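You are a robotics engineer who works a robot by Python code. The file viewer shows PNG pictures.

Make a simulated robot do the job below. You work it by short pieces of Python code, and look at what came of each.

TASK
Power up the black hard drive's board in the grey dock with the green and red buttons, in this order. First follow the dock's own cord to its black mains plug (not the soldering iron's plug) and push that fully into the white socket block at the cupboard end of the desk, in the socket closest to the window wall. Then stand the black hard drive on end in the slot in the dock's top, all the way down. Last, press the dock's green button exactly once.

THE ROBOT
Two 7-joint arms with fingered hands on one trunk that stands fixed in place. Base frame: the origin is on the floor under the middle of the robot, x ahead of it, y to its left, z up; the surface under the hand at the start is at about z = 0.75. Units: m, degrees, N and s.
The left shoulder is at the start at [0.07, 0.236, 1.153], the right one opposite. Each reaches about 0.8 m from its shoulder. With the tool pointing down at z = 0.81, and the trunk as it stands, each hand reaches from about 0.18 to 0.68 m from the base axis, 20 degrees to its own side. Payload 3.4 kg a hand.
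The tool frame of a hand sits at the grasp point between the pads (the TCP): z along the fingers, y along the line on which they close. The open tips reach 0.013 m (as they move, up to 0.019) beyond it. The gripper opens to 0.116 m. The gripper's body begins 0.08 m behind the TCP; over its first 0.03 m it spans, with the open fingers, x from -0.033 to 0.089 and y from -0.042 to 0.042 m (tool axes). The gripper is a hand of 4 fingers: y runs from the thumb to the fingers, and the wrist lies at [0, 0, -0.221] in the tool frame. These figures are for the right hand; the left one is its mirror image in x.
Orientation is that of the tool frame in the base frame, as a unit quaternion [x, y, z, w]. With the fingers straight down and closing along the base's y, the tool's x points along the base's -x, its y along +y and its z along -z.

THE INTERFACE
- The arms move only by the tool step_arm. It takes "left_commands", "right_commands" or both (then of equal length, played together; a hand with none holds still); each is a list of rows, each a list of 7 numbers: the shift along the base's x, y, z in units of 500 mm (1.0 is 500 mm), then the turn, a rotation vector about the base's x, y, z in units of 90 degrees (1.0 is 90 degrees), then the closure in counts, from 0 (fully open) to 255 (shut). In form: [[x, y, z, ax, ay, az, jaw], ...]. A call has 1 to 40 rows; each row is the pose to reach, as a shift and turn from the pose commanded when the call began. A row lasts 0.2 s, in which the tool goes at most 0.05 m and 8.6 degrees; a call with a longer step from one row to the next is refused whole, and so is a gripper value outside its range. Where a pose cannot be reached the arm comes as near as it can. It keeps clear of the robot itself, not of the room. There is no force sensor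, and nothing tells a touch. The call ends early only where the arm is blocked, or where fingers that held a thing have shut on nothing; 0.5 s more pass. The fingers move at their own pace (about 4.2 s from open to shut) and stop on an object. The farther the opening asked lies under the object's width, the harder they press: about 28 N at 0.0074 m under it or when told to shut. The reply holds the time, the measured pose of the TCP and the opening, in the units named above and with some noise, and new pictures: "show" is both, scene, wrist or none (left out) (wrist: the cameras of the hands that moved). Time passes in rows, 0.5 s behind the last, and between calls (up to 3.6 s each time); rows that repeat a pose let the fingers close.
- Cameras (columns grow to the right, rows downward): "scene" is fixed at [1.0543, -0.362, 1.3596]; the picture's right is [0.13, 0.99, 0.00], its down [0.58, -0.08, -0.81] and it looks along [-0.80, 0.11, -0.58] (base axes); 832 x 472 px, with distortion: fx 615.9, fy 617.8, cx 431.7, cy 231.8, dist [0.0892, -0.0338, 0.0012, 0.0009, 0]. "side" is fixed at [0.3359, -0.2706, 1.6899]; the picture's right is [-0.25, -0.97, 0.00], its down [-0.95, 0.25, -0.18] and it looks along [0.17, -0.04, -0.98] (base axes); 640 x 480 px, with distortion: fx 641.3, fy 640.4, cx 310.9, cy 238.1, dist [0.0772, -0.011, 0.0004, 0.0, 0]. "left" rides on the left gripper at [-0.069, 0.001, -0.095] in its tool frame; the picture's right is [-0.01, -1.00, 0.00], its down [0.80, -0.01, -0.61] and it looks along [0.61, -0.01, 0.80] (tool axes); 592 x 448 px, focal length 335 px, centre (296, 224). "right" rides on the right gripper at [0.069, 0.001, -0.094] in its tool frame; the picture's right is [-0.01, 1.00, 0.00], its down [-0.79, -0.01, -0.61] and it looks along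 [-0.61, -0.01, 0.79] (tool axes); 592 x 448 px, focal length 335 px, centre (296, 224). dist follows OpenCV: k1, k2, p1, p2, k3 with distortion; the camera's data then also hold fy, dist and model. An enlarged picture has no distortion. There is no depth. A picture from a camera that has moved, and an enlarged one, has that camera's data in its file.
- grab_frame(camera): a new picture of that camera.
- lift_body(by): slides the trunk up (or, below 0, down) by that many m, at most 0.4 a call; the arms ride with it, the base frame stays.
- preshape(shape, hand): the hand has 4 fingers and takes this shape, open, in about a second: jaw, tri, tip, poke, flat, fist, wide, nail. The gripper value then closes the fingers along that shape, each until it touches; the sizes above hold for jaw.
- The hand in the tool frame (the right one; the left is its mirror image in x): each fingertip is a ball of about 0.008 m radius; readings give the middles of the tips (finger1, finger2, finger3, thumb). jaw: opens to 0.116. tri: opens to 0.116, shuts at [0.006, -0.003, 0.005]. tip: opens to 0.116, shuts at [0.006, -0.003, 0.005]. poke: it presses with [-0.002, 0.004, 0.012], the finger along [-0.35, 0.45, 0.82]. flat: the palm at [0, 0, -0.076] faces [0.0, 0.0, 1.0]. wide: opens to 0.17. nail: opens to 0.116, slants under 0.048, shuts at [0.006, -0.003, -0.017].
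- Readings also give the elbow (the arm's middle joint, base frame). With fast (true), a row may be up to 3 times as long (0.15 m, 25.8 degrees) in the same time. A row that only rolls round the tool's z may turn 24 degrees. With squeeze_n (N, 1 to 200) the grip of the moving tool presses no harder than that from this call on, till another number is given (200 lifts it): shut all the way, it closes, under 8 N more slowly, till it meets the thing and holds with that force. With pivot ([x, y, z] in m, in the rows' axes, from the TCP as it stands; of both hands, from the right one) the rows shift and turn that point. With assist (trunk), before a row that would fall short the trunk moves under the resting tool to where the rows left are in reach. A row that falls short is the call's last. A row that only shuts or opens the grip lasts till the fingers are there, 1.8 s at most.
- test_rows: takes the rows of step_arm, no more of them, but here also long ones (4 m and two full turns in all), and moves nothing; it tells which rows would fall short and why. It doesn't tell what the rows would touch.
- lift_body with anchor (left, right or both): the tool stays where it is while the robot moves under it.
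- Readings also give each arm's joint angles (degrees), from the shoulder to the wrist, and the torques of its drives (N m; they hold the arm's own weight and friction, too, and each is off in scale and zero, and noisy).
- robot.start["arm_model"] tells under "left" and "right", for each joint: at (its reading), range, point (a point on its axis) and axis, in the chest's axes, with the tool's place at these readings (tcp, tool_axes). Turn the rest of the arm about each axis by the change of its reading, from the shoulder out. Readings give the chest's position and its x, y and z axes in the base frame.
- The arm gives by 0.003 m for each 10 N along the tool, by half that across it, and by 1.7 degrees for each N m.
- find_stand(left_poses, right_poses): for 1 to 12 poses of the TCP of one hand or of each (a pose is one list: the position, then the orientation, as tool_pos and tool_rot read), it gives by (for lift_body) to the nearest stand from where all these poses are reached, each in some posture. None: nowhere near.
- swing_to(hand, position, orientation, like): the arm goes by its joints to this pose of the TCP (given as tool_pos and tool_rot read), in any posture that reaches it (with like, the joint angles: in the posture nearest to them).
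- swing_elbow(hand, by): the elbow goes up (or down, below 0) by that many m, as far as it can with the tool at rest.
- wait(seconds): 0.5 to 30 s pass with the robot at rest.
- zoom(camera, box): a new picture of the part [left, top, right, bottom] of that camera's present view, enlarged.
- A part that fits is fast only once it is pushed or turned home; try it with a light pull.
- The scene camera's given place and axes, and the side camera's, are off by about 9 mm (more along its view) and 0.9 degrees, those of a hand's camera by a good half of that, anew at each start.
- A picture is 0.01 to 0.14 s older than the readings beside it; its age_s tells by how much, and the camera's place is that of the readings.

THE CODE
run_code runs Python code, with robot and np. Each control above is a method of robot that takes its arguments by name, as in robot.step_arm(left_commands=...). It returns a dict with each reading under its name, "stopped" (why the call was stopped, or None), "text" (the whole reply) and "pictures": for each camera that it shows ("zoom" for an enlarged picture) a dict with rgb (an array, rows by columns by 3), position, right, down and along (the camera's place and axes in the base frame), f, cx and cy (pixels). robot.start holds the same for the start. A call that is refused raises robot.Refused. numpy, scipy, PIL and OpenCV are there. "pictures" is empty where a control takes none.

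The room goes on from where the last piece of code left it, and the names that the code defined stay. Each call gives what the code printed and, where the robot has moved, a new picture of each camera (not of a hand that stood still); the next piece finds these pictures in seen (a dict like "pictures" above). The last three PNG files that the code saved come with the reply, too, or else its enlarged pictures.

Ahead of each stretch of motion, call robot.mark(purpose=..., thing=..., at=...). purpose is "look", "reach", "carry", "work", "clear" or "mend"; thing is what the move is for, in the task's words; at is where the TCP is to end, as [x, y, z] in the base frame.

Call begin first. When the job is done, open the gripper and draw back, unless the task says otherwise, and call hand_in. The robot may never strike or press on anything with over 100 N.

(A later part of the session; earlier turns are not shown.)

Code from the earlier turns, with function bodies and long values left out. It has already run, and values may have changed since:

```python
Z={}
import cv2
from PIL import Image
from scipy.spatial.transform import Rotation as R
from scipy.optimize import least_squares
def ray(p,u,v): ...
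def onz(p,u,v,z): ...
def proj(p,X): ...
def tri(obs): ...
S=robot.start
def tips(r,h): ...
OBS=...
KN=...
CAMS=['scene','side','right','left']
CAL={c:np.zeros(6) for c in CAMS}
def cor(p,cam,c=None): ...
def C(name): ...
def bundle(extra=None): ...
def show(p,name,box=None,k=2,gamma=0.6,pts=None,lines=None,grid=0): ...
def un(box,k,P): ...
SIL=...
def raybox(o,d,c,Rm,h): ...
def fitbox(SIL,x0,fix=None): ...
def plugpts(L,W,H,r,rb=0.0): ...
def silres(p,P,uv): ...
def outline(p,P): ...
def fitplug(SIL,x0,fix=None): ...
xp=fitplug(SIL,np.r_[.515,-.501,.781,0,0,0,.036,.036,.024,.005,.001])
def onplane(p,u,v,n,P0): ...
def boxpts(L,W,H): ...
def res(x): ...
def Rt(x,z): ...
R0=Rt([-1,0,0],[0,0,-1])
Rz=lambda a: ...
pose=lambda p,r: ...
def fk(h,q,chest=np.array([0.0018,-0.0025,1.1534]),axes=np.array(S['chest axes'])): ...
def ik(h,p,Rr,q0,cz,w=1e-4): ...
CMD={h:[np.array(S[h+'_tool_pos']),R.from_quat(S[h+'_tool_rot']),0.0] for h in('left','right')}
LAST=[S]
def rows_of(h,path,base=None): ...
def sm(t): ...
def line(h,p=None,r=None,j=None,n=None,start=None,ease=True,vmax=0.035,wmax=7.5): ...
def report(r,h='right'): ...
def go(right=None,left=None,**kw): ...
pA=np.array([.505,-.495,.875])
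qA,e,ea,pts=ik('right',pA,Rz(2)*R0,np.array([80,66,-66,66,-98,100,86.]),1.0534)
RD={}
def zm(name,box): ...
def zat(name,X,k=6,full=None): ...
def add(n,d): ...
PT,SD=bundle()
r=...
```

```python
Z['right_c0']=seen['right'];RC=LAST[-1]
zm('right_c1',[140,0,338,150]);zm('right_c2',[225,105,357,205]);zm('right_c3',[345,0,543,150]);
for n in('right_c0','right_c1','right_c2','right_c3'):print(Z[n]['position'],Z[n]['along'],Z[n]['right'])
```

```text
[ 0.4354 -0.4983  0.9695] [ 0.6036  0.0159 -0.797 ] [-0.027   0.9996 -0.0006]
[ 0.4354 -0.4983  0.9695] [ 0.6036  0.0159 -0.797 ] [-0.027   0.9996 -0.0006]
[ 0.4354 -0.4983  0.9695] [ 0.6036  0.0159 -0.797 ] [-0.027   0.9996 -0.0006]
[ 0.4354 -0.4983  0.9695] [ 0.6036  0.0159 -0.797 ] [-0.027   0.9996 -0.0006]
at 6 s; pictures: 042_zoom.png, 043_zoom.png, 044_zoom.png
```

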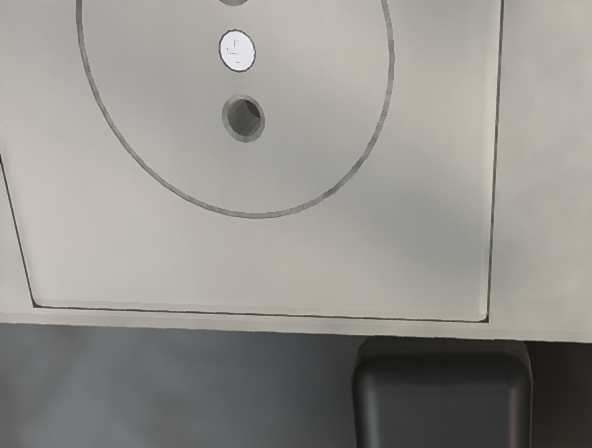

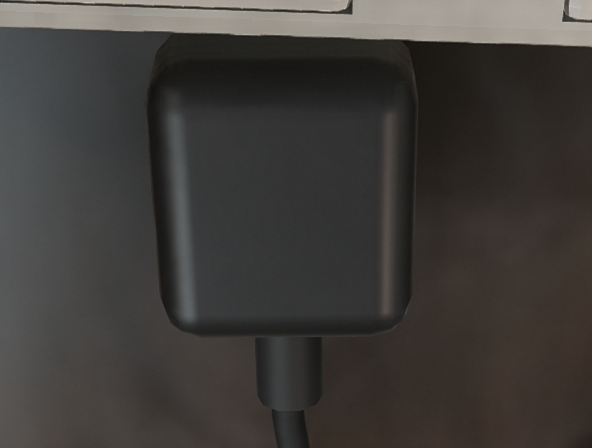

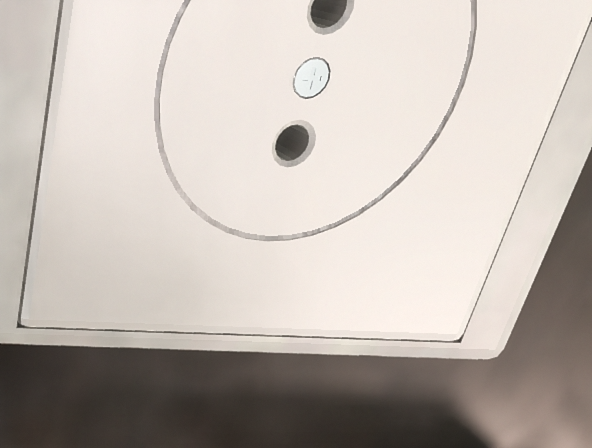

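```python
zm('scene_rh2',[155,255,320,349]);zm('side_rh2',[365,155,472,235]);zm('right_c4',[70,140,530,300]);
tr2=tips(RC,'right')
for n in('scene_rh2','side_rh2','right_c4'):print(proj(C(n),tr2))
```

```text
[[717.1742 177.984 ]
 [719.7425 286.0949]
 [107.0574 356.6068]
 [137.3488 240.5058]]
[[229.5221 366.6605]
 [173.632  204.0837]
 [747.9253  43.2906]
 [801.2513 205.1196]]
[[522.2167 163.1092]
 [487.5518 267.1465]
 [ 82.9099 261.7271]
 [ 44.0008 160.0667]]
at 6 s; pictures: 045_zoom.png, 046_zoom.png, 047_zoom.png
```

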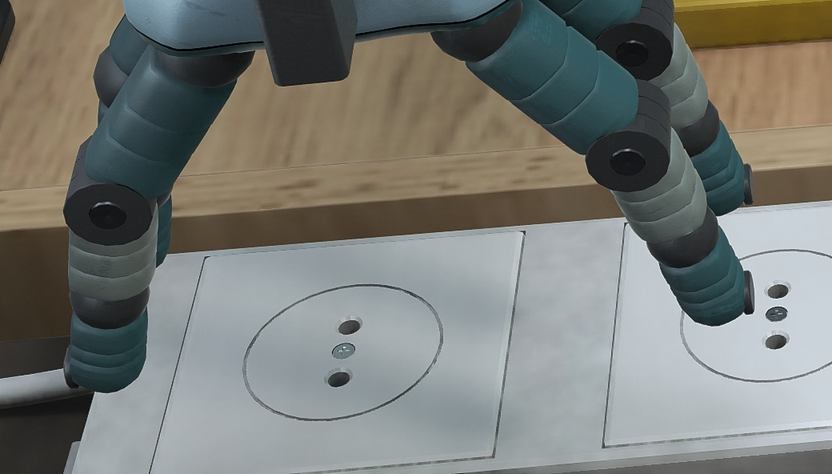

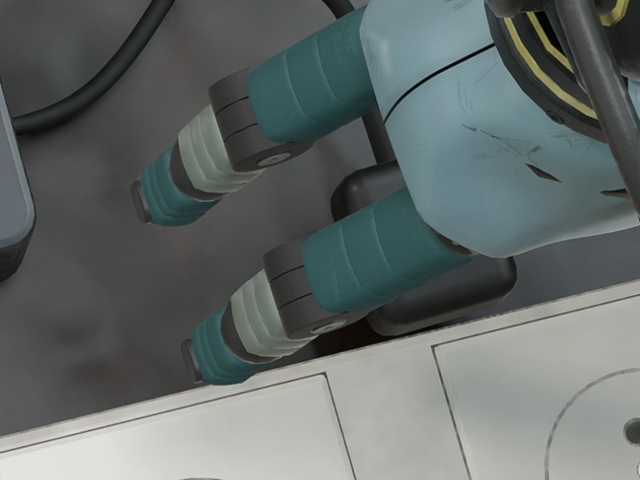

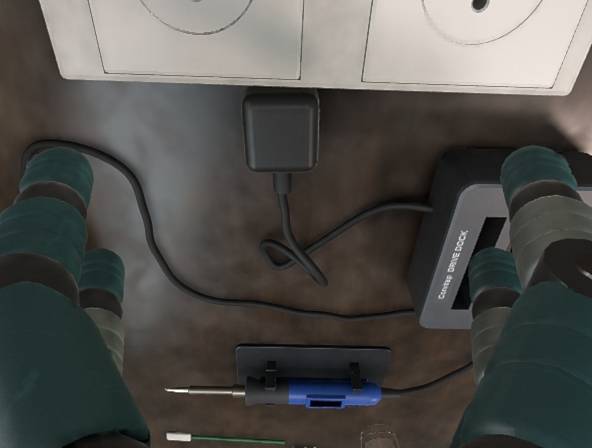

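```python
add('right_c1',{'holeB':(243.5,118),'screw':(237,50.5),'pl_pp':(489,322.5),'pl_pm':(33.5,306.5)})
add('right_c3',{'h2B':(293.5,143)})
add('scene_rh2',{'holeA':(349.5,325),'holeB':(339,377.5),'h2A':(778,289),'h2B':(776.5,340.5)})
KN+=[(tr2[1],'scene_rh2',714,290),(tr2[0],'scene_rh2',714,181),(tr2[2],'scene_rh2',106,355),(tr2[0],'side_rh2',222,354),(tr2[1],'side_rh2',171,195)]
KH=[(tr2[0],'right_c4',536,176),(tr2[3],'right_c4',58,177),(tr2[1],'right_c4',497,272),(tr2[2],'right_c4',97,272)]
tl0=tips(S,'left');KH+=[(tl0[0],'left_0',96,163),(tl0[3],'left_0',525,165),(tl0[1],'left_0',133,251),(tl0[2],'left_0',485,253)][:0]
PN={};FS={c:0.0 for c in CAMS}
def pkey(p): return tuple(np.round(p['position'],4))
def cor(p,cam,c=None,pn=None,fs=None):
    c=CAL[cam] if c is None else c
    if pn is None: pn=PN.get(pkey(p),np.zeros(6))
    if fs is None: fs=FS.get(cam,0)
    c=c+pn
    M=np.stack([p['right'],p['down'],p['along']],1)
    q=dict(p);q['position']=np.array(p['position'])+M@c[:3]
    M2=M@cv2.Rodrigues(np.array(c[3:],float))[0]
    q['right'],q['down'],q['along']=M2.T
    q['f']=p['f']*(1+fs)
    if 'fy' in p: q['fy']=p['fy']*(1+fs)
    return q
def bundle(extra=None,fsig=0.002):
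    names=[k for k in OBS if len(OBS[k])>1]
    keys=sorted({pkey(Z[n]) for k in names for n,u,v in OBS[k] if n[0] in 'lr'})
    X0=np.array([tri([(C(n),u,v) for n,u,v in OBS[k]])[0] for k in names]);n0=28+6*len(keys)
    by={}
    for i,k in enumerate(names):
        for n,u,v in OBS[k]: by.setdefault(n,[]).append((i,u,v))
    by={n:np.array(v) for n,v in by.items()};lab=[]
    def res(x,label=False):
        cal={c:x[6*i:6*i+6] for i,c in enumerate(CAMS)};fs=dict(zip(CAMS,x[24:28]));pn=dict(zip(keys,x[28:n0].reshape(-1,6)))
        X=x[n0:].reshape(-1,3);r=[]
        def G(n,nop=False):
            c=n.split('_')[0];return cor(Z[n],c,cal[c],np.zeros(6) if nop else pn.get(pkey(Z[n]),np.zeros(6)),fs[c])
        for n,a in by.items():
            g=G(n);P=X[a[:,0].astype(int)];sig=np.hypot(0.7,0.0001*g['f']/np.linalg.norm(P-g['position'],axis=1))
            r+=list(((proj(g,P)-a[:,1:])/sig[:,None]).ravel())
            if label: lab.extend([(n,names[int(i)]) for i in a[:,0] for _ in(0,1)])
        for P,n,u,v in KN:
            r+=list((proj(G(n),P)[0]-[u,v])/5)
            if label: lab.extend([(n,'tip')]*2)
        for P,n,u,v in KH:
            r+=list((proj(G(n,True),P)[0]-[u,v])/3)
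            if label: lab.extend([(n,'tip')]*2)
        for c in CAMS:
            s=1 if c in('scene','side') else .55
            r+=list(cal[c][:3]/(np.array([.006,.006,.009])*s))+list(cal[c][3:]/(np.radians(.55)*s))+[fs[c]/fsig]
        for k in keys: r+=list(pn[k][:3]/.0005)+list(pn[k][3:]/np.radians(.15))
        D=dict(zip(names,X))
        for grp in (['holeA','holeB','h2A','h2B'],['pl_pp','pl_pm','pl_mm','pl_mp'],['sl_pp','sl_pm','sl_mm','sl_mp'],['s2','s3','s4'],['s1','s5','s6']):
            zz=np.array([D[g][2] for g in grp]);r+=list((zz-zz.mean())/0.0002)
        if extra: r+=list(extra(D))
        return np.array(r)
    s=least_squares(res,np.r_[np.concatenate([CAL[c] for c in CAMS]),[FS[c] for c in CAMS],np.concatenate([PN.get(k,np.zeros(6)) for k in keys]),X0.ravel()],x_scale=0.005,loss='soft_l1',f_scale=2)
    for i,c in enumerate(CAMS): CAL[c]=s.x[6*i:6*i+6];FS[c]=s.x[24+i]
    PN.update(dict(zip(keys,s.x[28:n0].reshape(-1,6))))
    cov=np.linalg.inv(s.jac.T@s.jac);sd=np.sqrt(np.diag(cov))[n0:].reshape(-1,3)
    f=res(s.x,True);print('cost',s.cost,len(s.fun),'big',[(lab[i] if i<len(lab) else i-len(lab),round(f[i],1)) for i in np.where(np.abs(f)>2)[0]])
    for c in CAMS: print(c,CAL[c][:3],np.degrees(CAL[c][3:]),round(FS[c],4))
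    return dict(zip(names,s.x[n0:].reshape(-1,3))),dict(zip(names,sd))
PT,SD=bundle()
for k in ('holeA','holeB','sl_pp','sl_mm','green','s3','s6'): print(k,PT[k],SD[k])
for k in PN: print(k,PN[k][:3]*1000,np.degrees(PN[k][3:]))
SIL['right_c2']=[(166,36),(154,58),(147,105),(152,200),(160,298),(170,322),(192,335),(240,336),(340,336),(380,335),(402,322),(411,298),(415,200),(418,105),(411,58)]
xp=fitplug(SIL,xp);print(xp[:3],R.from_rotvec(xp[3:6]).as_euler('ZYX',degrees=True),xp[6:])
P=R.from_rotvec(xp[3:6]).apply(plugpts(*xp[6:]))+xp[:3]
show(Z['right_c2'],'a',None,2,lines=[outline(C('right_c2'),P)])
```

```text
cost 36.95702192530214 334 big [(np.int64(0), np.float64(2.2)), (np.int64(16), np.float64(-2.3))]
scene [ 0.013  -0.0023  0.0014] [-0.243   0.1313 -0.3184] 0.0005
side [-0.0017 -0.0048 -0.001 ] [-0.1595 -0.0636 -0.2283] 0.0003
right [ 0.0001 -0.0051 -0.0114] [-0.4319 -0.001  -0.1466] -0.0
left [-0.0037 -0.0005  0.0022] [-0.0085 -0.1989  0.0311] 0.0002
holeA [ 0.4352 -0.5348  0.7901] [0.0006 0.0005 0.0006]
holeB [ 0.4541 -0.5349  0.79  ] [0.0006 0.0005 0.0006]
sl_pp [ 0.6261 -0.3818  0.7921] [0.0006 0.0005 0.0007]
sl_mm [ 0.5542 -0.3929  0.7922] [0.0005 0.0004 0.0006]
green [ 0.6223 -0.3376  0.7942] [0.0006 0.0004 0.0007]
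s3 [ 0.5412 -0.1047  0.7596] [0.0007 0.0005 0.0008]
s6 [ 0.5265 -0.194   0.7596] [0.0006 0.0004 0.0008]
(np.float64(0.2191), np.float64(-0.4123), np.float64(1.1867)) [-0.3542  0.1158  0.224 ] [-0.1394 -0.1011 -0.0527]
(np.float64(0.2199), np.float64(-0.4138), np.float64(1.0867)) [ 0.3124  0.0917 -0.3181] [-0.0318  0.0911 -0.0248]
(np.float64(0.4354), np.float64(-0.4983), np.float64(0.9695)) [-0.1984  0.0942 -0.1084] [ 0.0116 -0.054   0.0512]
(np.float64(0.5969), np.float64(-0.0116), np.float64(0.9927)) [ 0.0097 -0.0591 -0.0491] [0.0207 0.0411 0.0057]
(np.float64(0.5978), np.float64(-0.012), np.float64(1.0922)) [-0.0838  0.0481  0.0712] [-0.0228 -0.0911  0.0019]
rms px 0.6305029085373501 max 1.7333256701275275
[ 0.5142 -0.5013  0.7799] [ 2.0548 -0.835  -0.2889] [0.0397 0.0357 0.0215 0.0054 0.0031]
at 6 s; pictures: a.png
```

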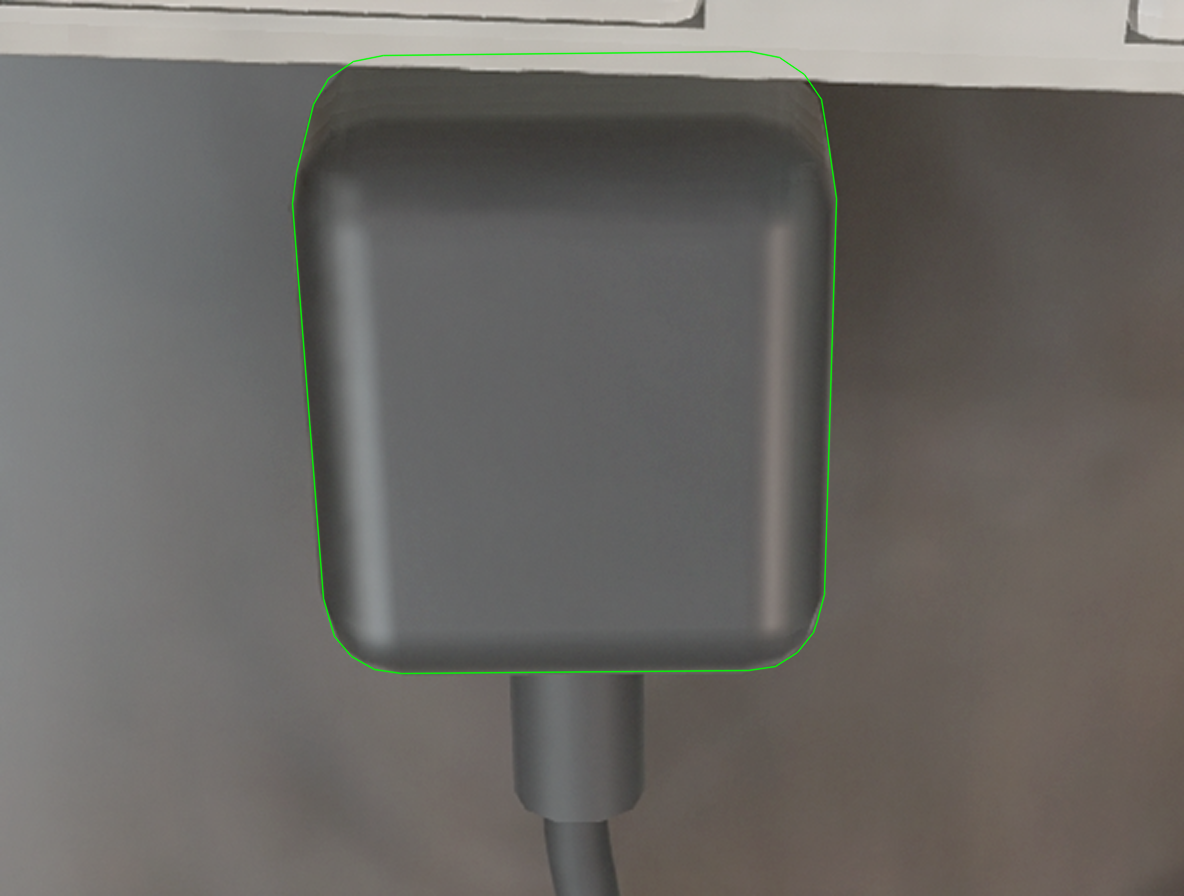

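```python
Rs=Rt([0,0,1],[0,-1,0]);Rh=Rz(-82.9)*R0
path=[[[.52,-.499,.788],Rz(2)*R0,0],[[.4446,-.529,.835],Rz(90)*R0,0],[[.4446,-.529,.808],Rz(90)*R0,0]]
print(robot.test_rows(right_commands=rows_of('right',path))['text'])
r=go(line('right',[.520,-.4995,.818],j=135,n=11))
print(tips(r,'right'))
```

```text
every row is in reach
right fingertips at the last pose, as now bent (base frame): [[0.379, -0.548, 0.803], [0.379, -0.51, 0.803], [0.511, -0.51, 0.803], [0.511, -0.548, 0.803]]
t 8.4 stopped None
right pos [ 0.5196 -0.4996  0.8169] err mm [-0.4 -0.1 -1.1] rot err [-0.    0.11  0.06] w 0.0519
 q [74.0, 63.2, -67.1, 64.7, -100.2, 94.6, 87.6] tau [10.06, 3.16, 5.15, 1.07, 0.0, 0.0, 0.06] chest [0.0041, -0.0011, 1.0518]
 tips [[0.0193, 0.0344, 0.0049], [-0.0188, 0.0337, 0.0058], [-0.0181, -0.0346, 0.0056], [0.0193, -0.0335, 0.0046]]
[[ 0.4991 -0.4659  0.812 ]
 [ 0.5372 -0.4652  0.8111]
 [ 0.5389 -0.5335  0.8113]
 [ 0.5015 -0.5338  0.8123]]
at 8 s; pictures: scene, right, side
```

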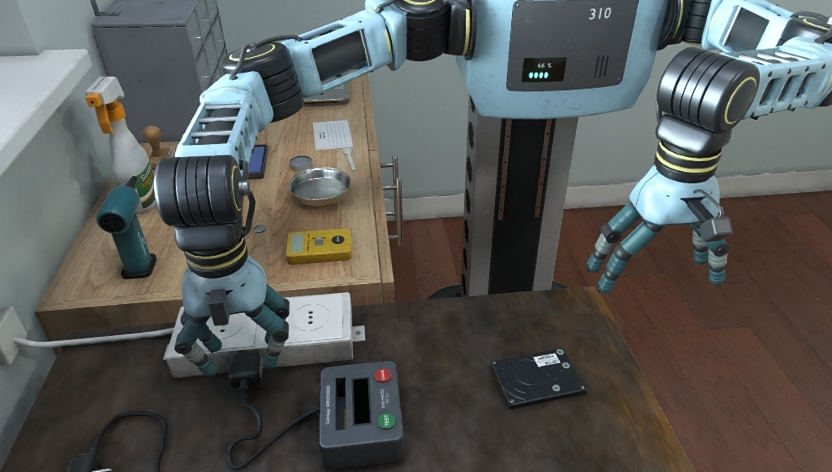

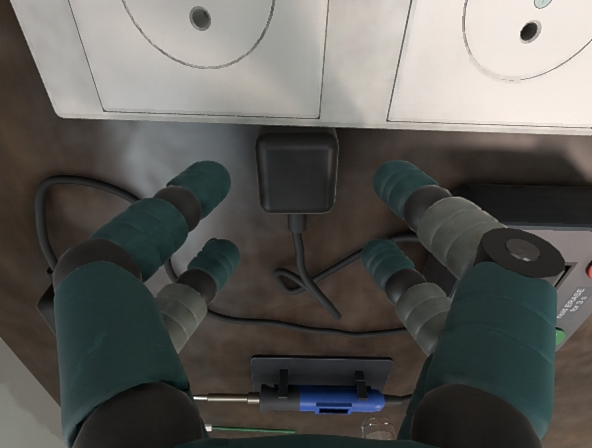

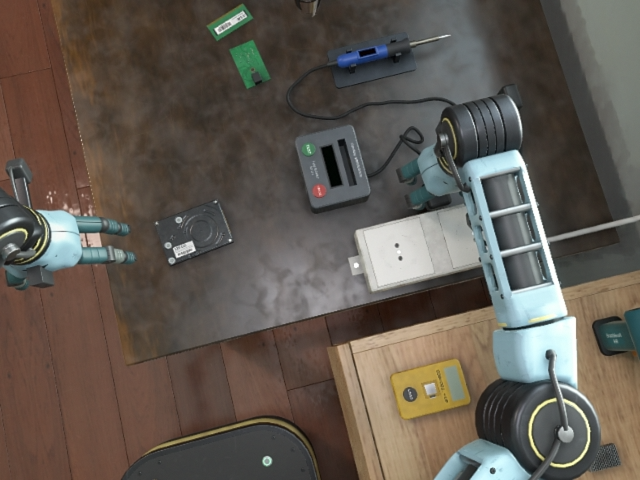

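```python
Z['right_d0']=seen['right'];RDD=LAST[-1]
zm('right_d1',[90,0,350,197]);zm('right_d2',[215,105,380,230]);zm('scene_d',[170,325,309,404])
for u,v in((0,278),(832,204),(500,232)):print('bottom',onz(C('scene_plug'),u,v,.750))
for u,v in((0,323),(592,343)):print('top edge',onz(C('right_c1'),u,v,.788))
print(PT['pl_pp'],PT['pl_pm'])
P=R.from_rotvec(xp[3:6]).apply(plugpts(*xp[6:]))+xp[:3]
show(Z['right_d2'],'a',None,2,lines=[outline(C('right_d2'),P)])
show(Z['right_d1'],'b',None,1,gamma=1,pts=proj(C('right_d1'),np.array([PT[k] for k in('holeB','pl_pp','pl_pm')])))
print(proj(C('right_d1'),np.array([PT[k] for k in('holeB','pl_pp','pl_pm')])))
show(Z['scene_d'],'c',None,1,pts=proj(C('scene_d'),tips(RDD,'right')))
```

```text
bottom [ 0.488  -0.5897  0.75  ]
bottom [ 0.4896 -0.4157  0.75  ]
bottom [ 0.4885 -0.4861  0.75  ]
top edge [ 0.4898 -0.5845  0.788 ]
top edge [ 0.4904 -0.4735  0.788 ]
[ 0.4866 -0.4932  0.7892] [ 0.4861 -0.577   0.7892]
[[235.9237  40.9487]
 [511.8529 270.4733]
 [ 16.341  252.4173]]
at 8 s; pictures: a.png, b.png, c.png
```

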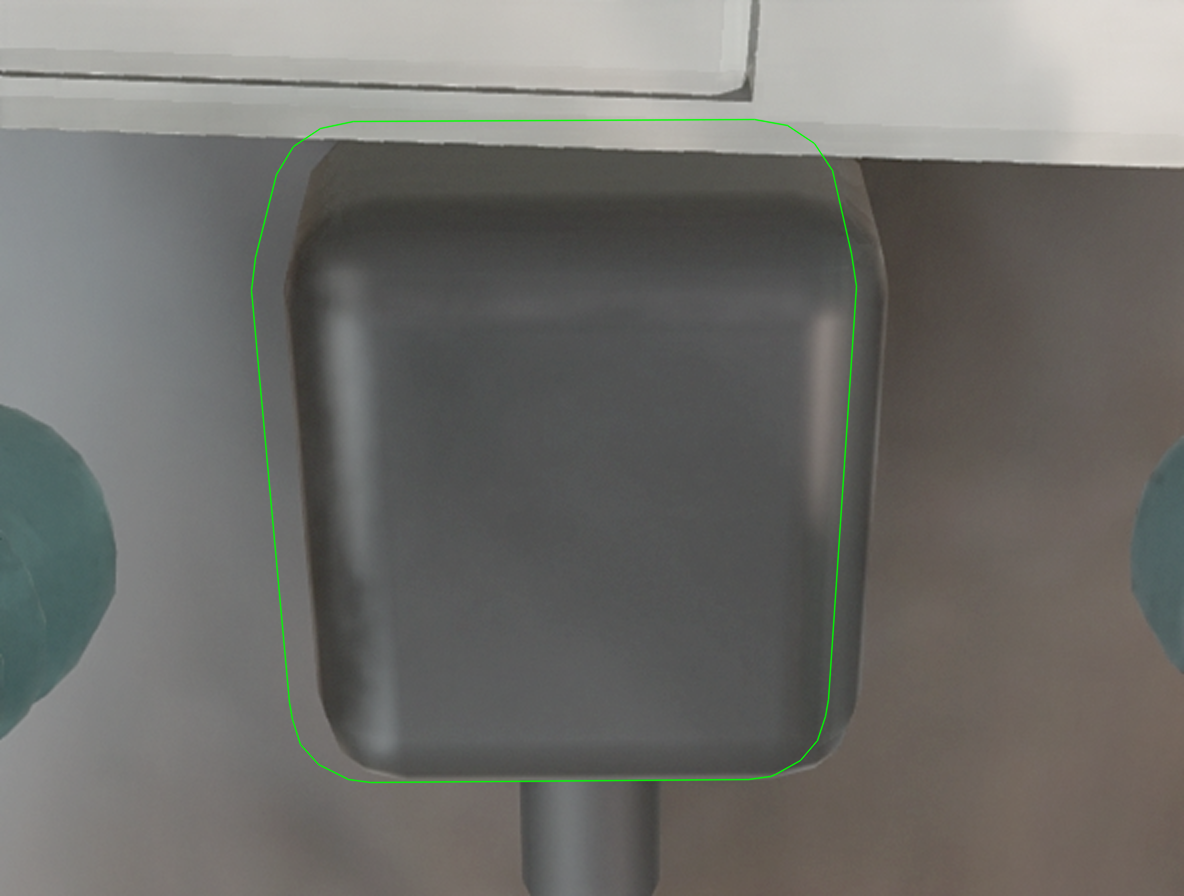

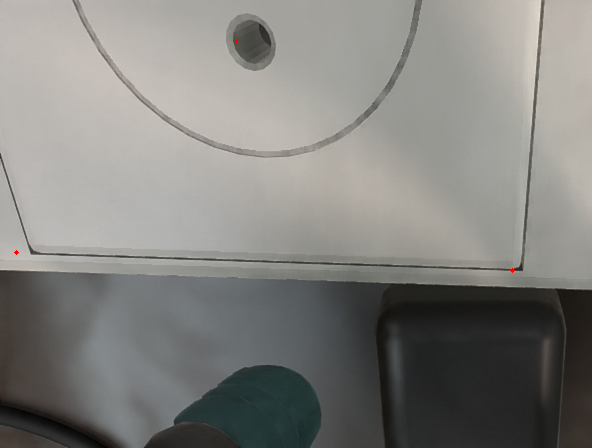

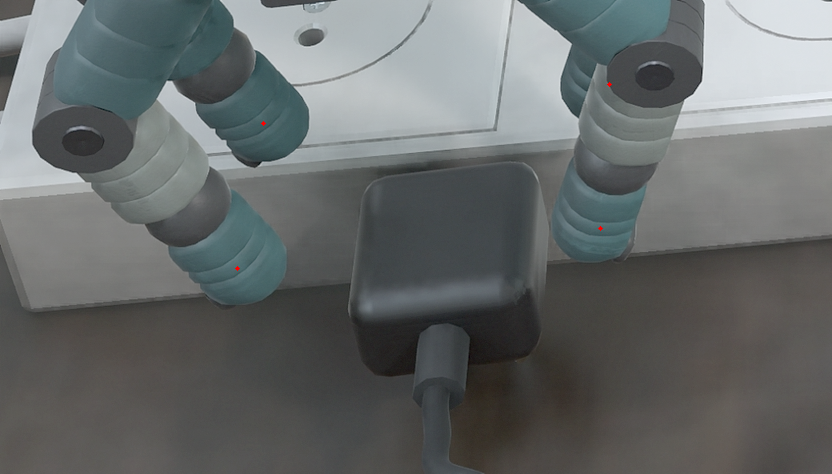

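```python
for n,(p,r_) in {'right_0':(np.array(S['right_tool_pos']),R0),'right_b1':(np.array(S['right_tool_pos'])-[0,0,.1],R0),'right_c0':(pA,Rz(2)*R0),'right_d0':CMD['right'][:2],'right_d1':CMD['right'][:2],'right_d2':CMD['right'][:2]}.items():
    print(n,Z[n]['position'],r_.inv().apply(Z[n]['position']-p),r_.inv().apply(Z[n]['along']),r_.inv().apply(Z[n]['right']))
for i in range(3):
    g=robot.grab_frame(camera='right');print(g['text'],g['pictures']['right']['position'])
print(robot.test_rows(right_commands=[[0,0,0,0,0,0,135]])['text'])
```

```text
right_0 [ 0.2191 -0.4123  1.1867] [ 0.07    0.0006 -0.0948] [-0.6038 -0.0038  0.7972] [-0.0093  1.     -0.0022]
right_b1 [ 0.2199 -0.4138  1.0867] [ 0.0692 -0.0009 -0.0948] [-0.6064 -0.0043  0.7951] [-0.0098  1.     -0.0021]
right_c0 [ 0.4354 -0.4983  0.9695] [ 0.0697 -0.0009 -0.0945] [-0.6038 -0.0052  0.797 ] [-0.0079  0.9999  0.0006]
right_d0 [ 0.4506 -0.5017  0.9116] [ 0.0694  0.0002 -0.0936] [-0.6039 -0.0031  0.7971] [-0.0062  1.     -0.0008]
right_d1 [ 0.4506 -0.5017  0.9116] [ 0.0694  0.0002 -0.0936] [-0.6039 -0.0031  0.7971] [-0.0062  1.     -0.0008]
right_d2 [ 0.4506 -0.5017  0.9116] [ 0.0694  0.0002 -0.0936] [-0.6039 -0.0031  0.7971] [-0.0062  1.     -0.0008]
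taken [ 0.4506 -0.5017  0.9116]
taken [ 0.4506 -0.5017  0.9116]
taken [ 0.4506 -0.5017  0.9116]
every row is in reach
right fingertips at the last pose, as now bent (base frame): [[0.5, -0.466, 0.813], [0.538, -0.465, 0.813], [0.54, -0.533, 0.813], [0.502, -0.534, 0.813]]
at 8 s; pictures: scene, side
```

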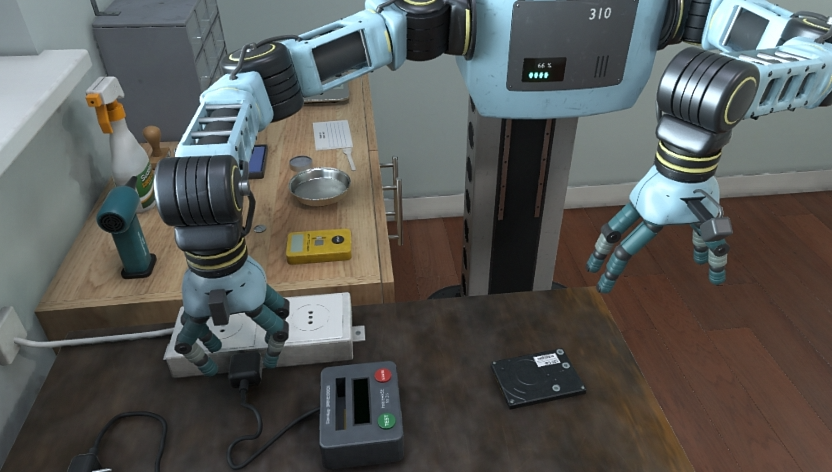

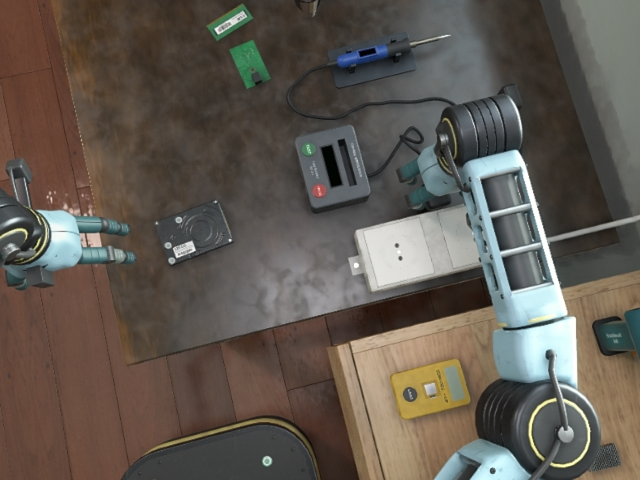

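```python
robot.mark(purpose='reach',thing="the dock's black mains plug",at=[.5267,-.5009,.786])
pa=line('right',[.5267,-.5009,.786],j=150,n=7)
pa+=line('right',j=200,n=5,start=pa[-1])+[[pa[-1][0],pa[-1][1],255]]
r=go(pa);print(tips(r,'right'))
zm('right_e1',[180,120,420,302]);zm('scene_e',[170,325,309,404]);
```

```text
t 12.2 stopped None
right pos [ 0.5263 -0.5002  0.7858] err mm [-0.4  0.7 -0.2] rot err [0.   0.   0.06] w 0.0287
 q [71.4, 60.9, -67.8, 61.0, -100.7, 90.6, 86.1] tau [10.58, 3.36, 4.92, 0.94, -0.01, 0.02, 0.04] chest [0.0041, -0.0011, 1.0518]
 tips [[0.0193, 0.0231, 0.0043], [-0.0196, 0.006, -0.0009], [-0.0198, -0.0056, -0.0024], [0.0195, -0.0219, 0.0032]]
[[ 0.5062 -0.4778  0.7815]
 [ 0.5457 -0.4935  0.7867]
 [ 0.5463 -0.5051  0.7882]
 [ 0.5076 -0.5228  0.7826]]
at 12 s; pictures: scene, right, side, 060_zoom.png, 061_zoom.png
```

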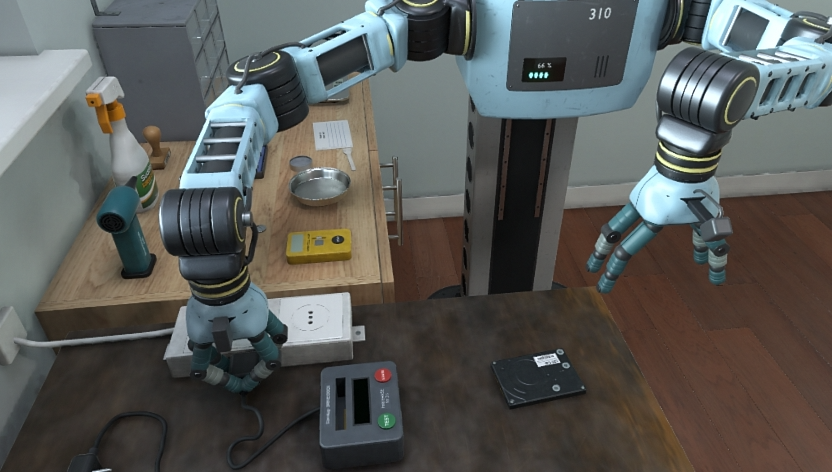

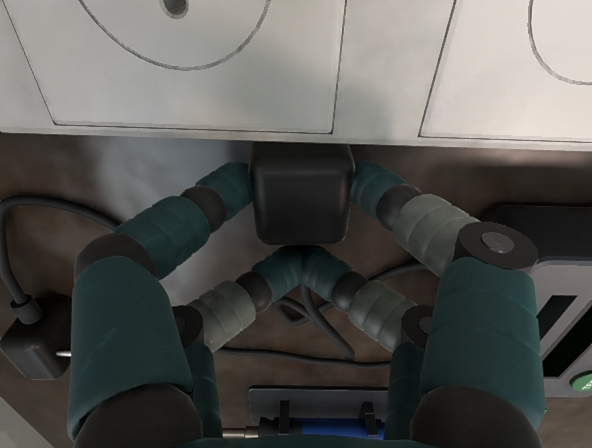

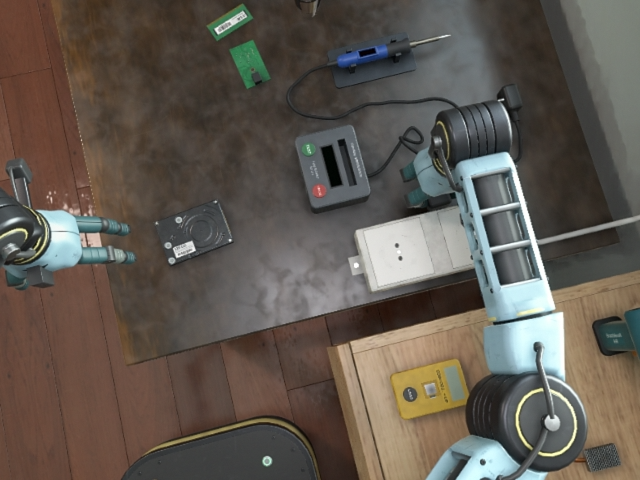

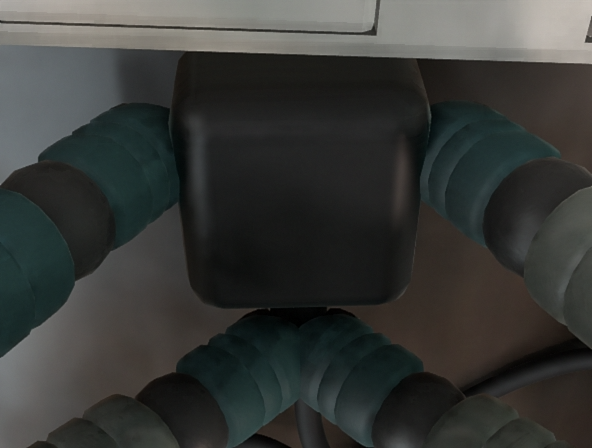

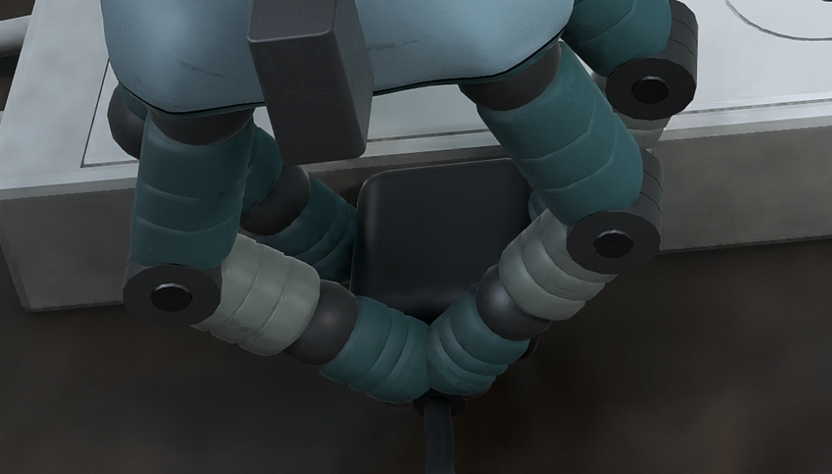

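```python
Z['right_e0']=seen['right'];RE=LAST[-1];CE=list(CMD['right'])
zm('right_e2',[40,0,360,242])
P=R.from_rotvec(xp[3:6]).apply(plugpts(*xp[6:]))+xp[:3]
show(Z['right_e1'],'a',[140,20,460,340],3,gamma=.45,lines=[outline(C('right_e1'),P)])
show(Z['scene_e'],'b',[300,130,600,440],3,gamma=.5,lines=[outline(C('scene_e'),P)])
show(Z['right_e2'],'c',[0,0,592,300],2,gamma=1)
```

```text
at 12 s; pictures: a.png, b.png, c.png
```

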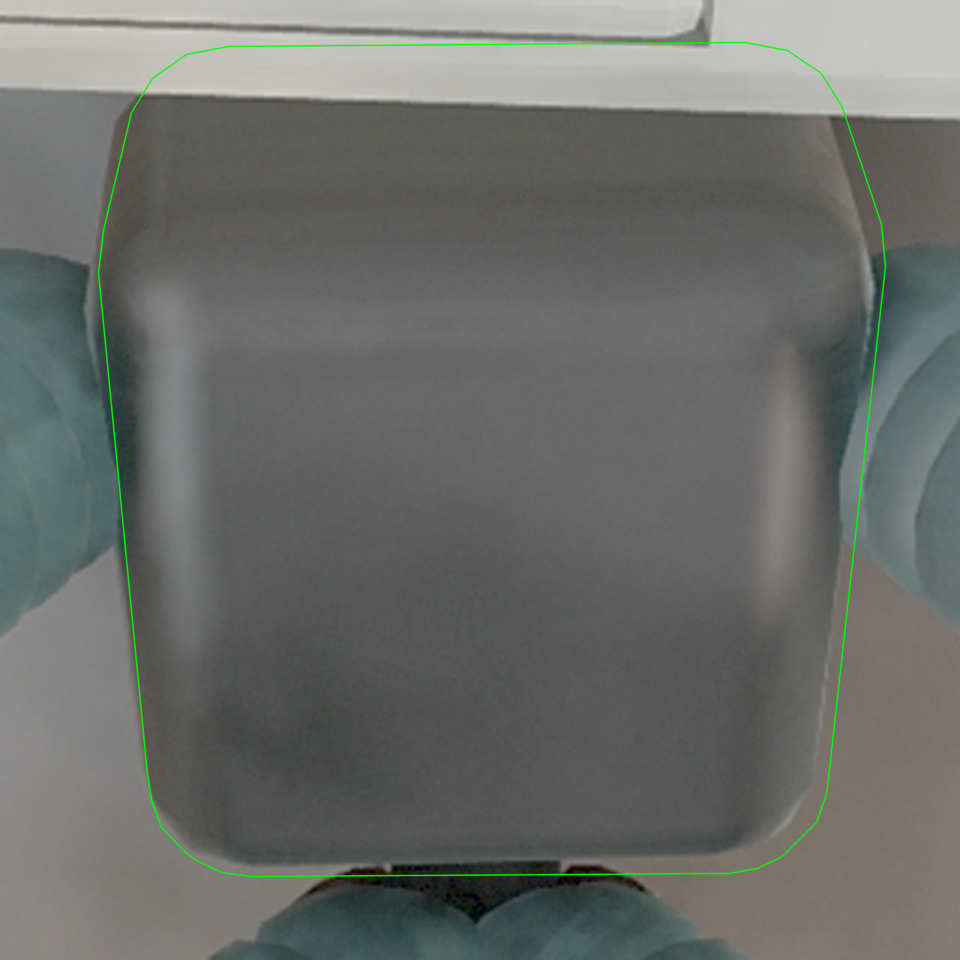

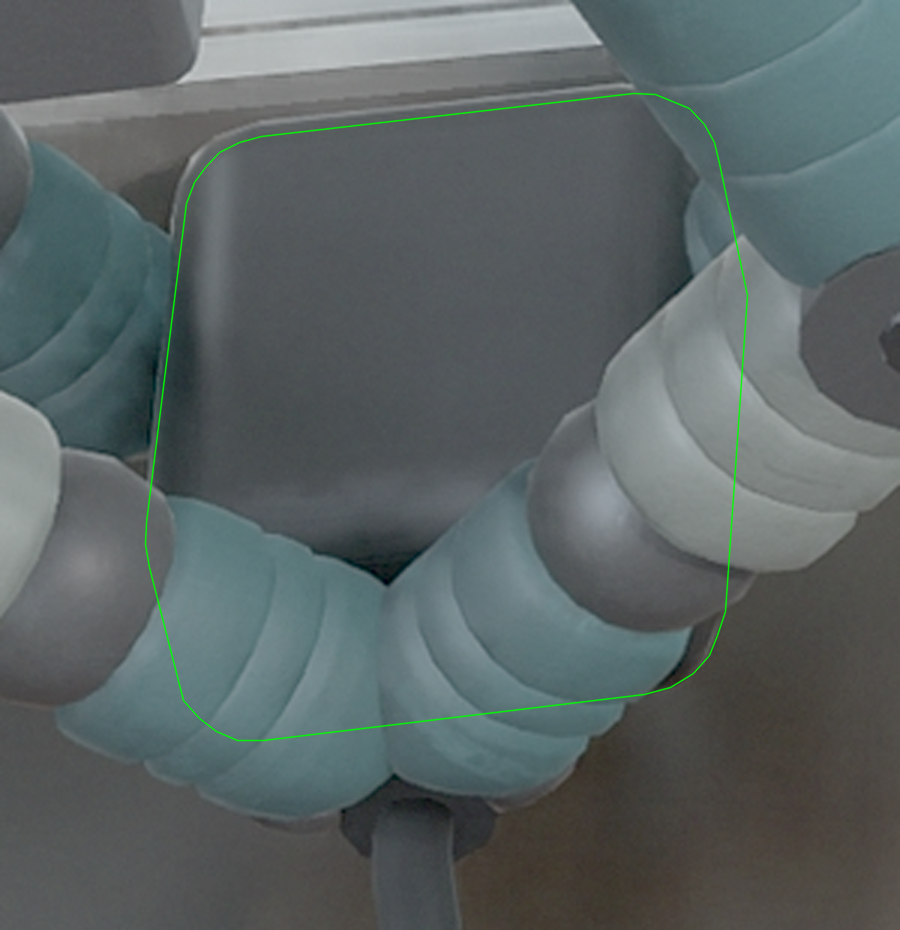

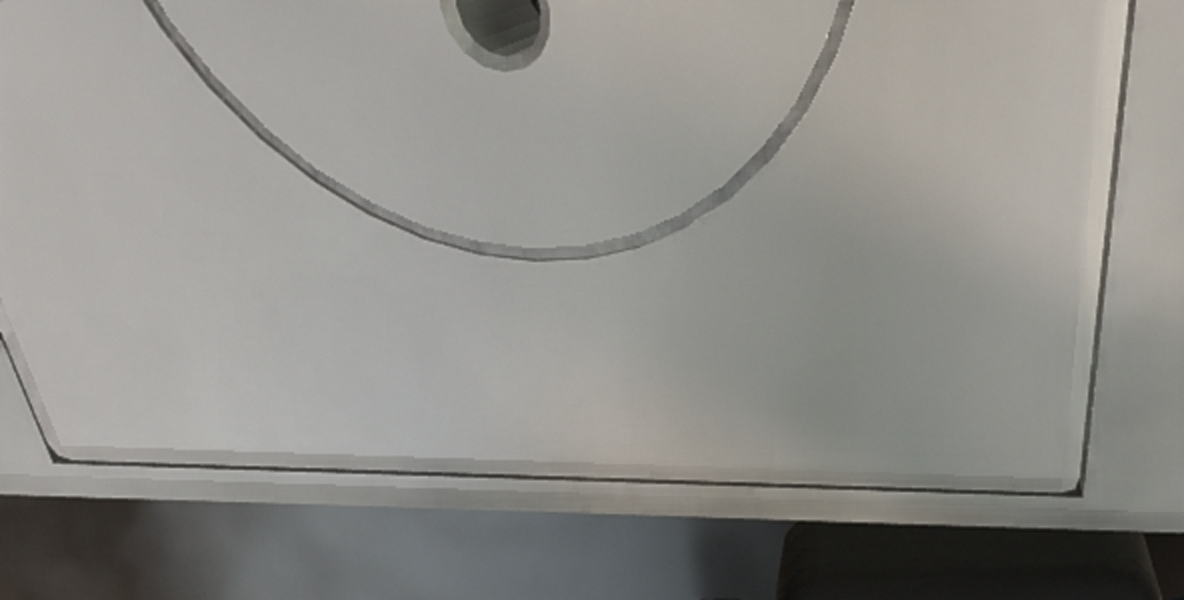

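```python
robot.mark(purpose='carry',thing="the dock's black mains plug",at=[.4448,-.522,.807])
cl=lambda t:min(1,max(0,t))
p0=CMD['right'][0].copy();off=np.array([.0128,0,0]);c0=p0-Rz(2).apply(off);c1=np.array([.4447,-.5348,0])
pa=[];N=22
for i in range(1,N+1):
    s=sm(cl((i-3)/(N-3)));s2=sm(cl((i-4)/(N-5)));yaw=2+87.6*s
    c=c0+(c1-c0)*s2;c[2]=.786+.060*sm(cl(i/6))-.013*sm(cl((i-14)/8))
    pa.append([c+Rz(yaw).apply(off),Rz(yaw)*R0,255])
print(robot.test_rows(right_commands=rows_of('right',pa))['text'])
r=go(pa)
zm('right_f1',[180,90,420,272]);zm('scene_f',[155,270,294,349]);zm('side_f',[425,190,531,270]);
```

```text
every row is in reach
right fingertips at the last pose, as now bent (base frame): [[0.422, -0.541, 0.829], [0.439, -0.503, 0.834], [0.45, -0.503, 0.835], [0.467, -0.541, 0.83]]
t 16.9 stopped None
right pos [ 0.4449 -0.5229  0.8338] err mm [ 0.1 -0.9  0.8] rot err [ 0.16 -0.16  0.08] w 0.0282
 q [69.7, 81.3, -65.9, 83.9, -93.4, 93.5, 2.3] tau [7.21, 4.26, 6.09, 0.68, 0.11, 0.19, -0.02] chest [0.0038, -0.0014, 1.0518]
 tips [[0.0193, 0.0231, 0.0043], [-0.0187, 0.0053, -0.002], [-0.0192, -0.0048, -0.0012], [0.0195, -0.0219, 0.0032]]
at 17 s; pictures: scene, right, side, 066_zoom.png, 067_zoom.png, 068_zoom.png
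```

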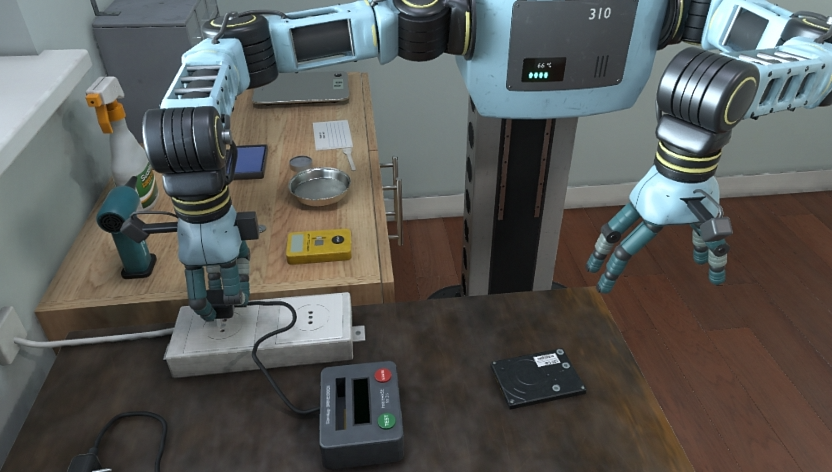

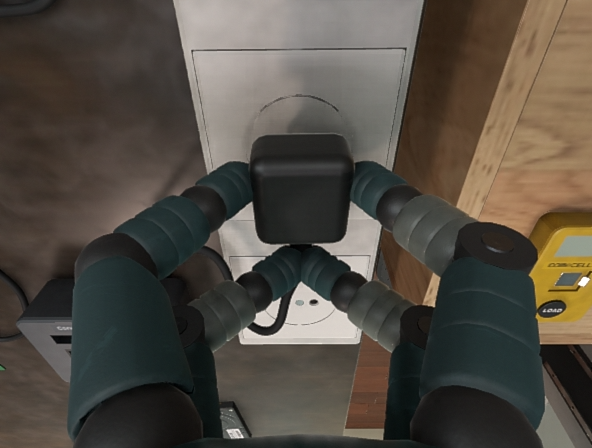

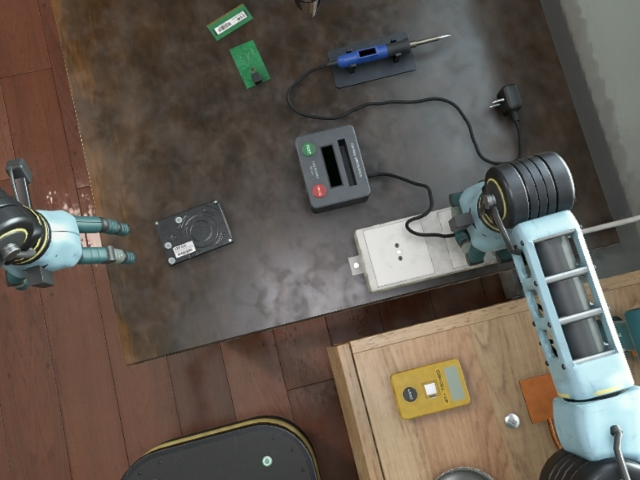

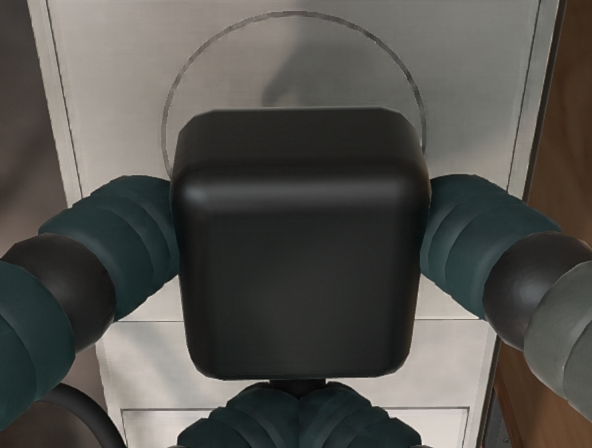

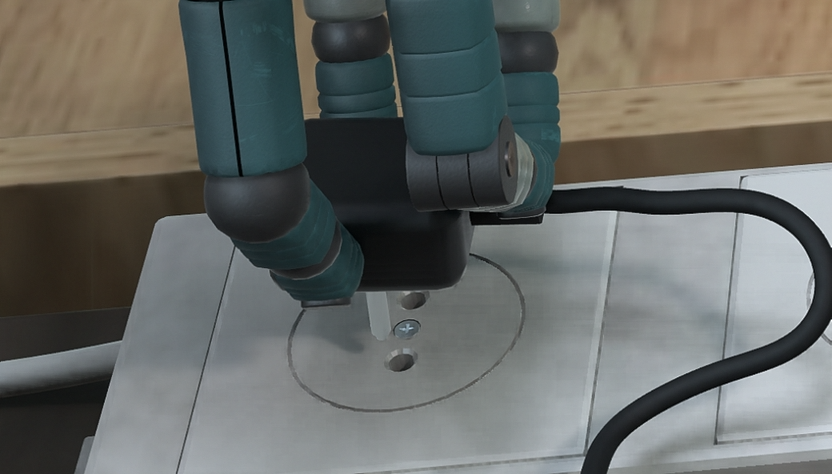

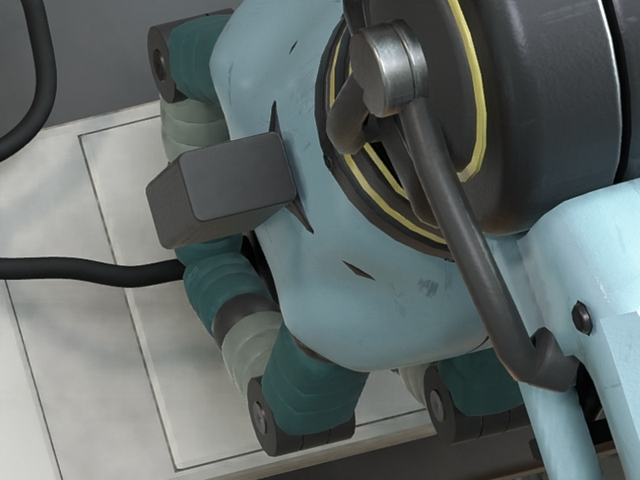

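```python
Z['right_f0']=seen['right'];RF=LAST[-1];CF=list(CMD['right'])
zm('right_f2',[170,30,430,227]);zm('right_f3',[205,205,395,349])
show(Z['right_f1'],'a',[140,85,460,405],3,gamma=.5)
show(Z['scene_f'],'b',[280,100,560,390],3,gamma=.6)
Image.fromarray(np.hstack([Z['right_f2']['rgb'],Z['right_f3']['rgb']])).save('c.png')
```

```text
at 17 s; pictures: a.png, b.png, c.png
```

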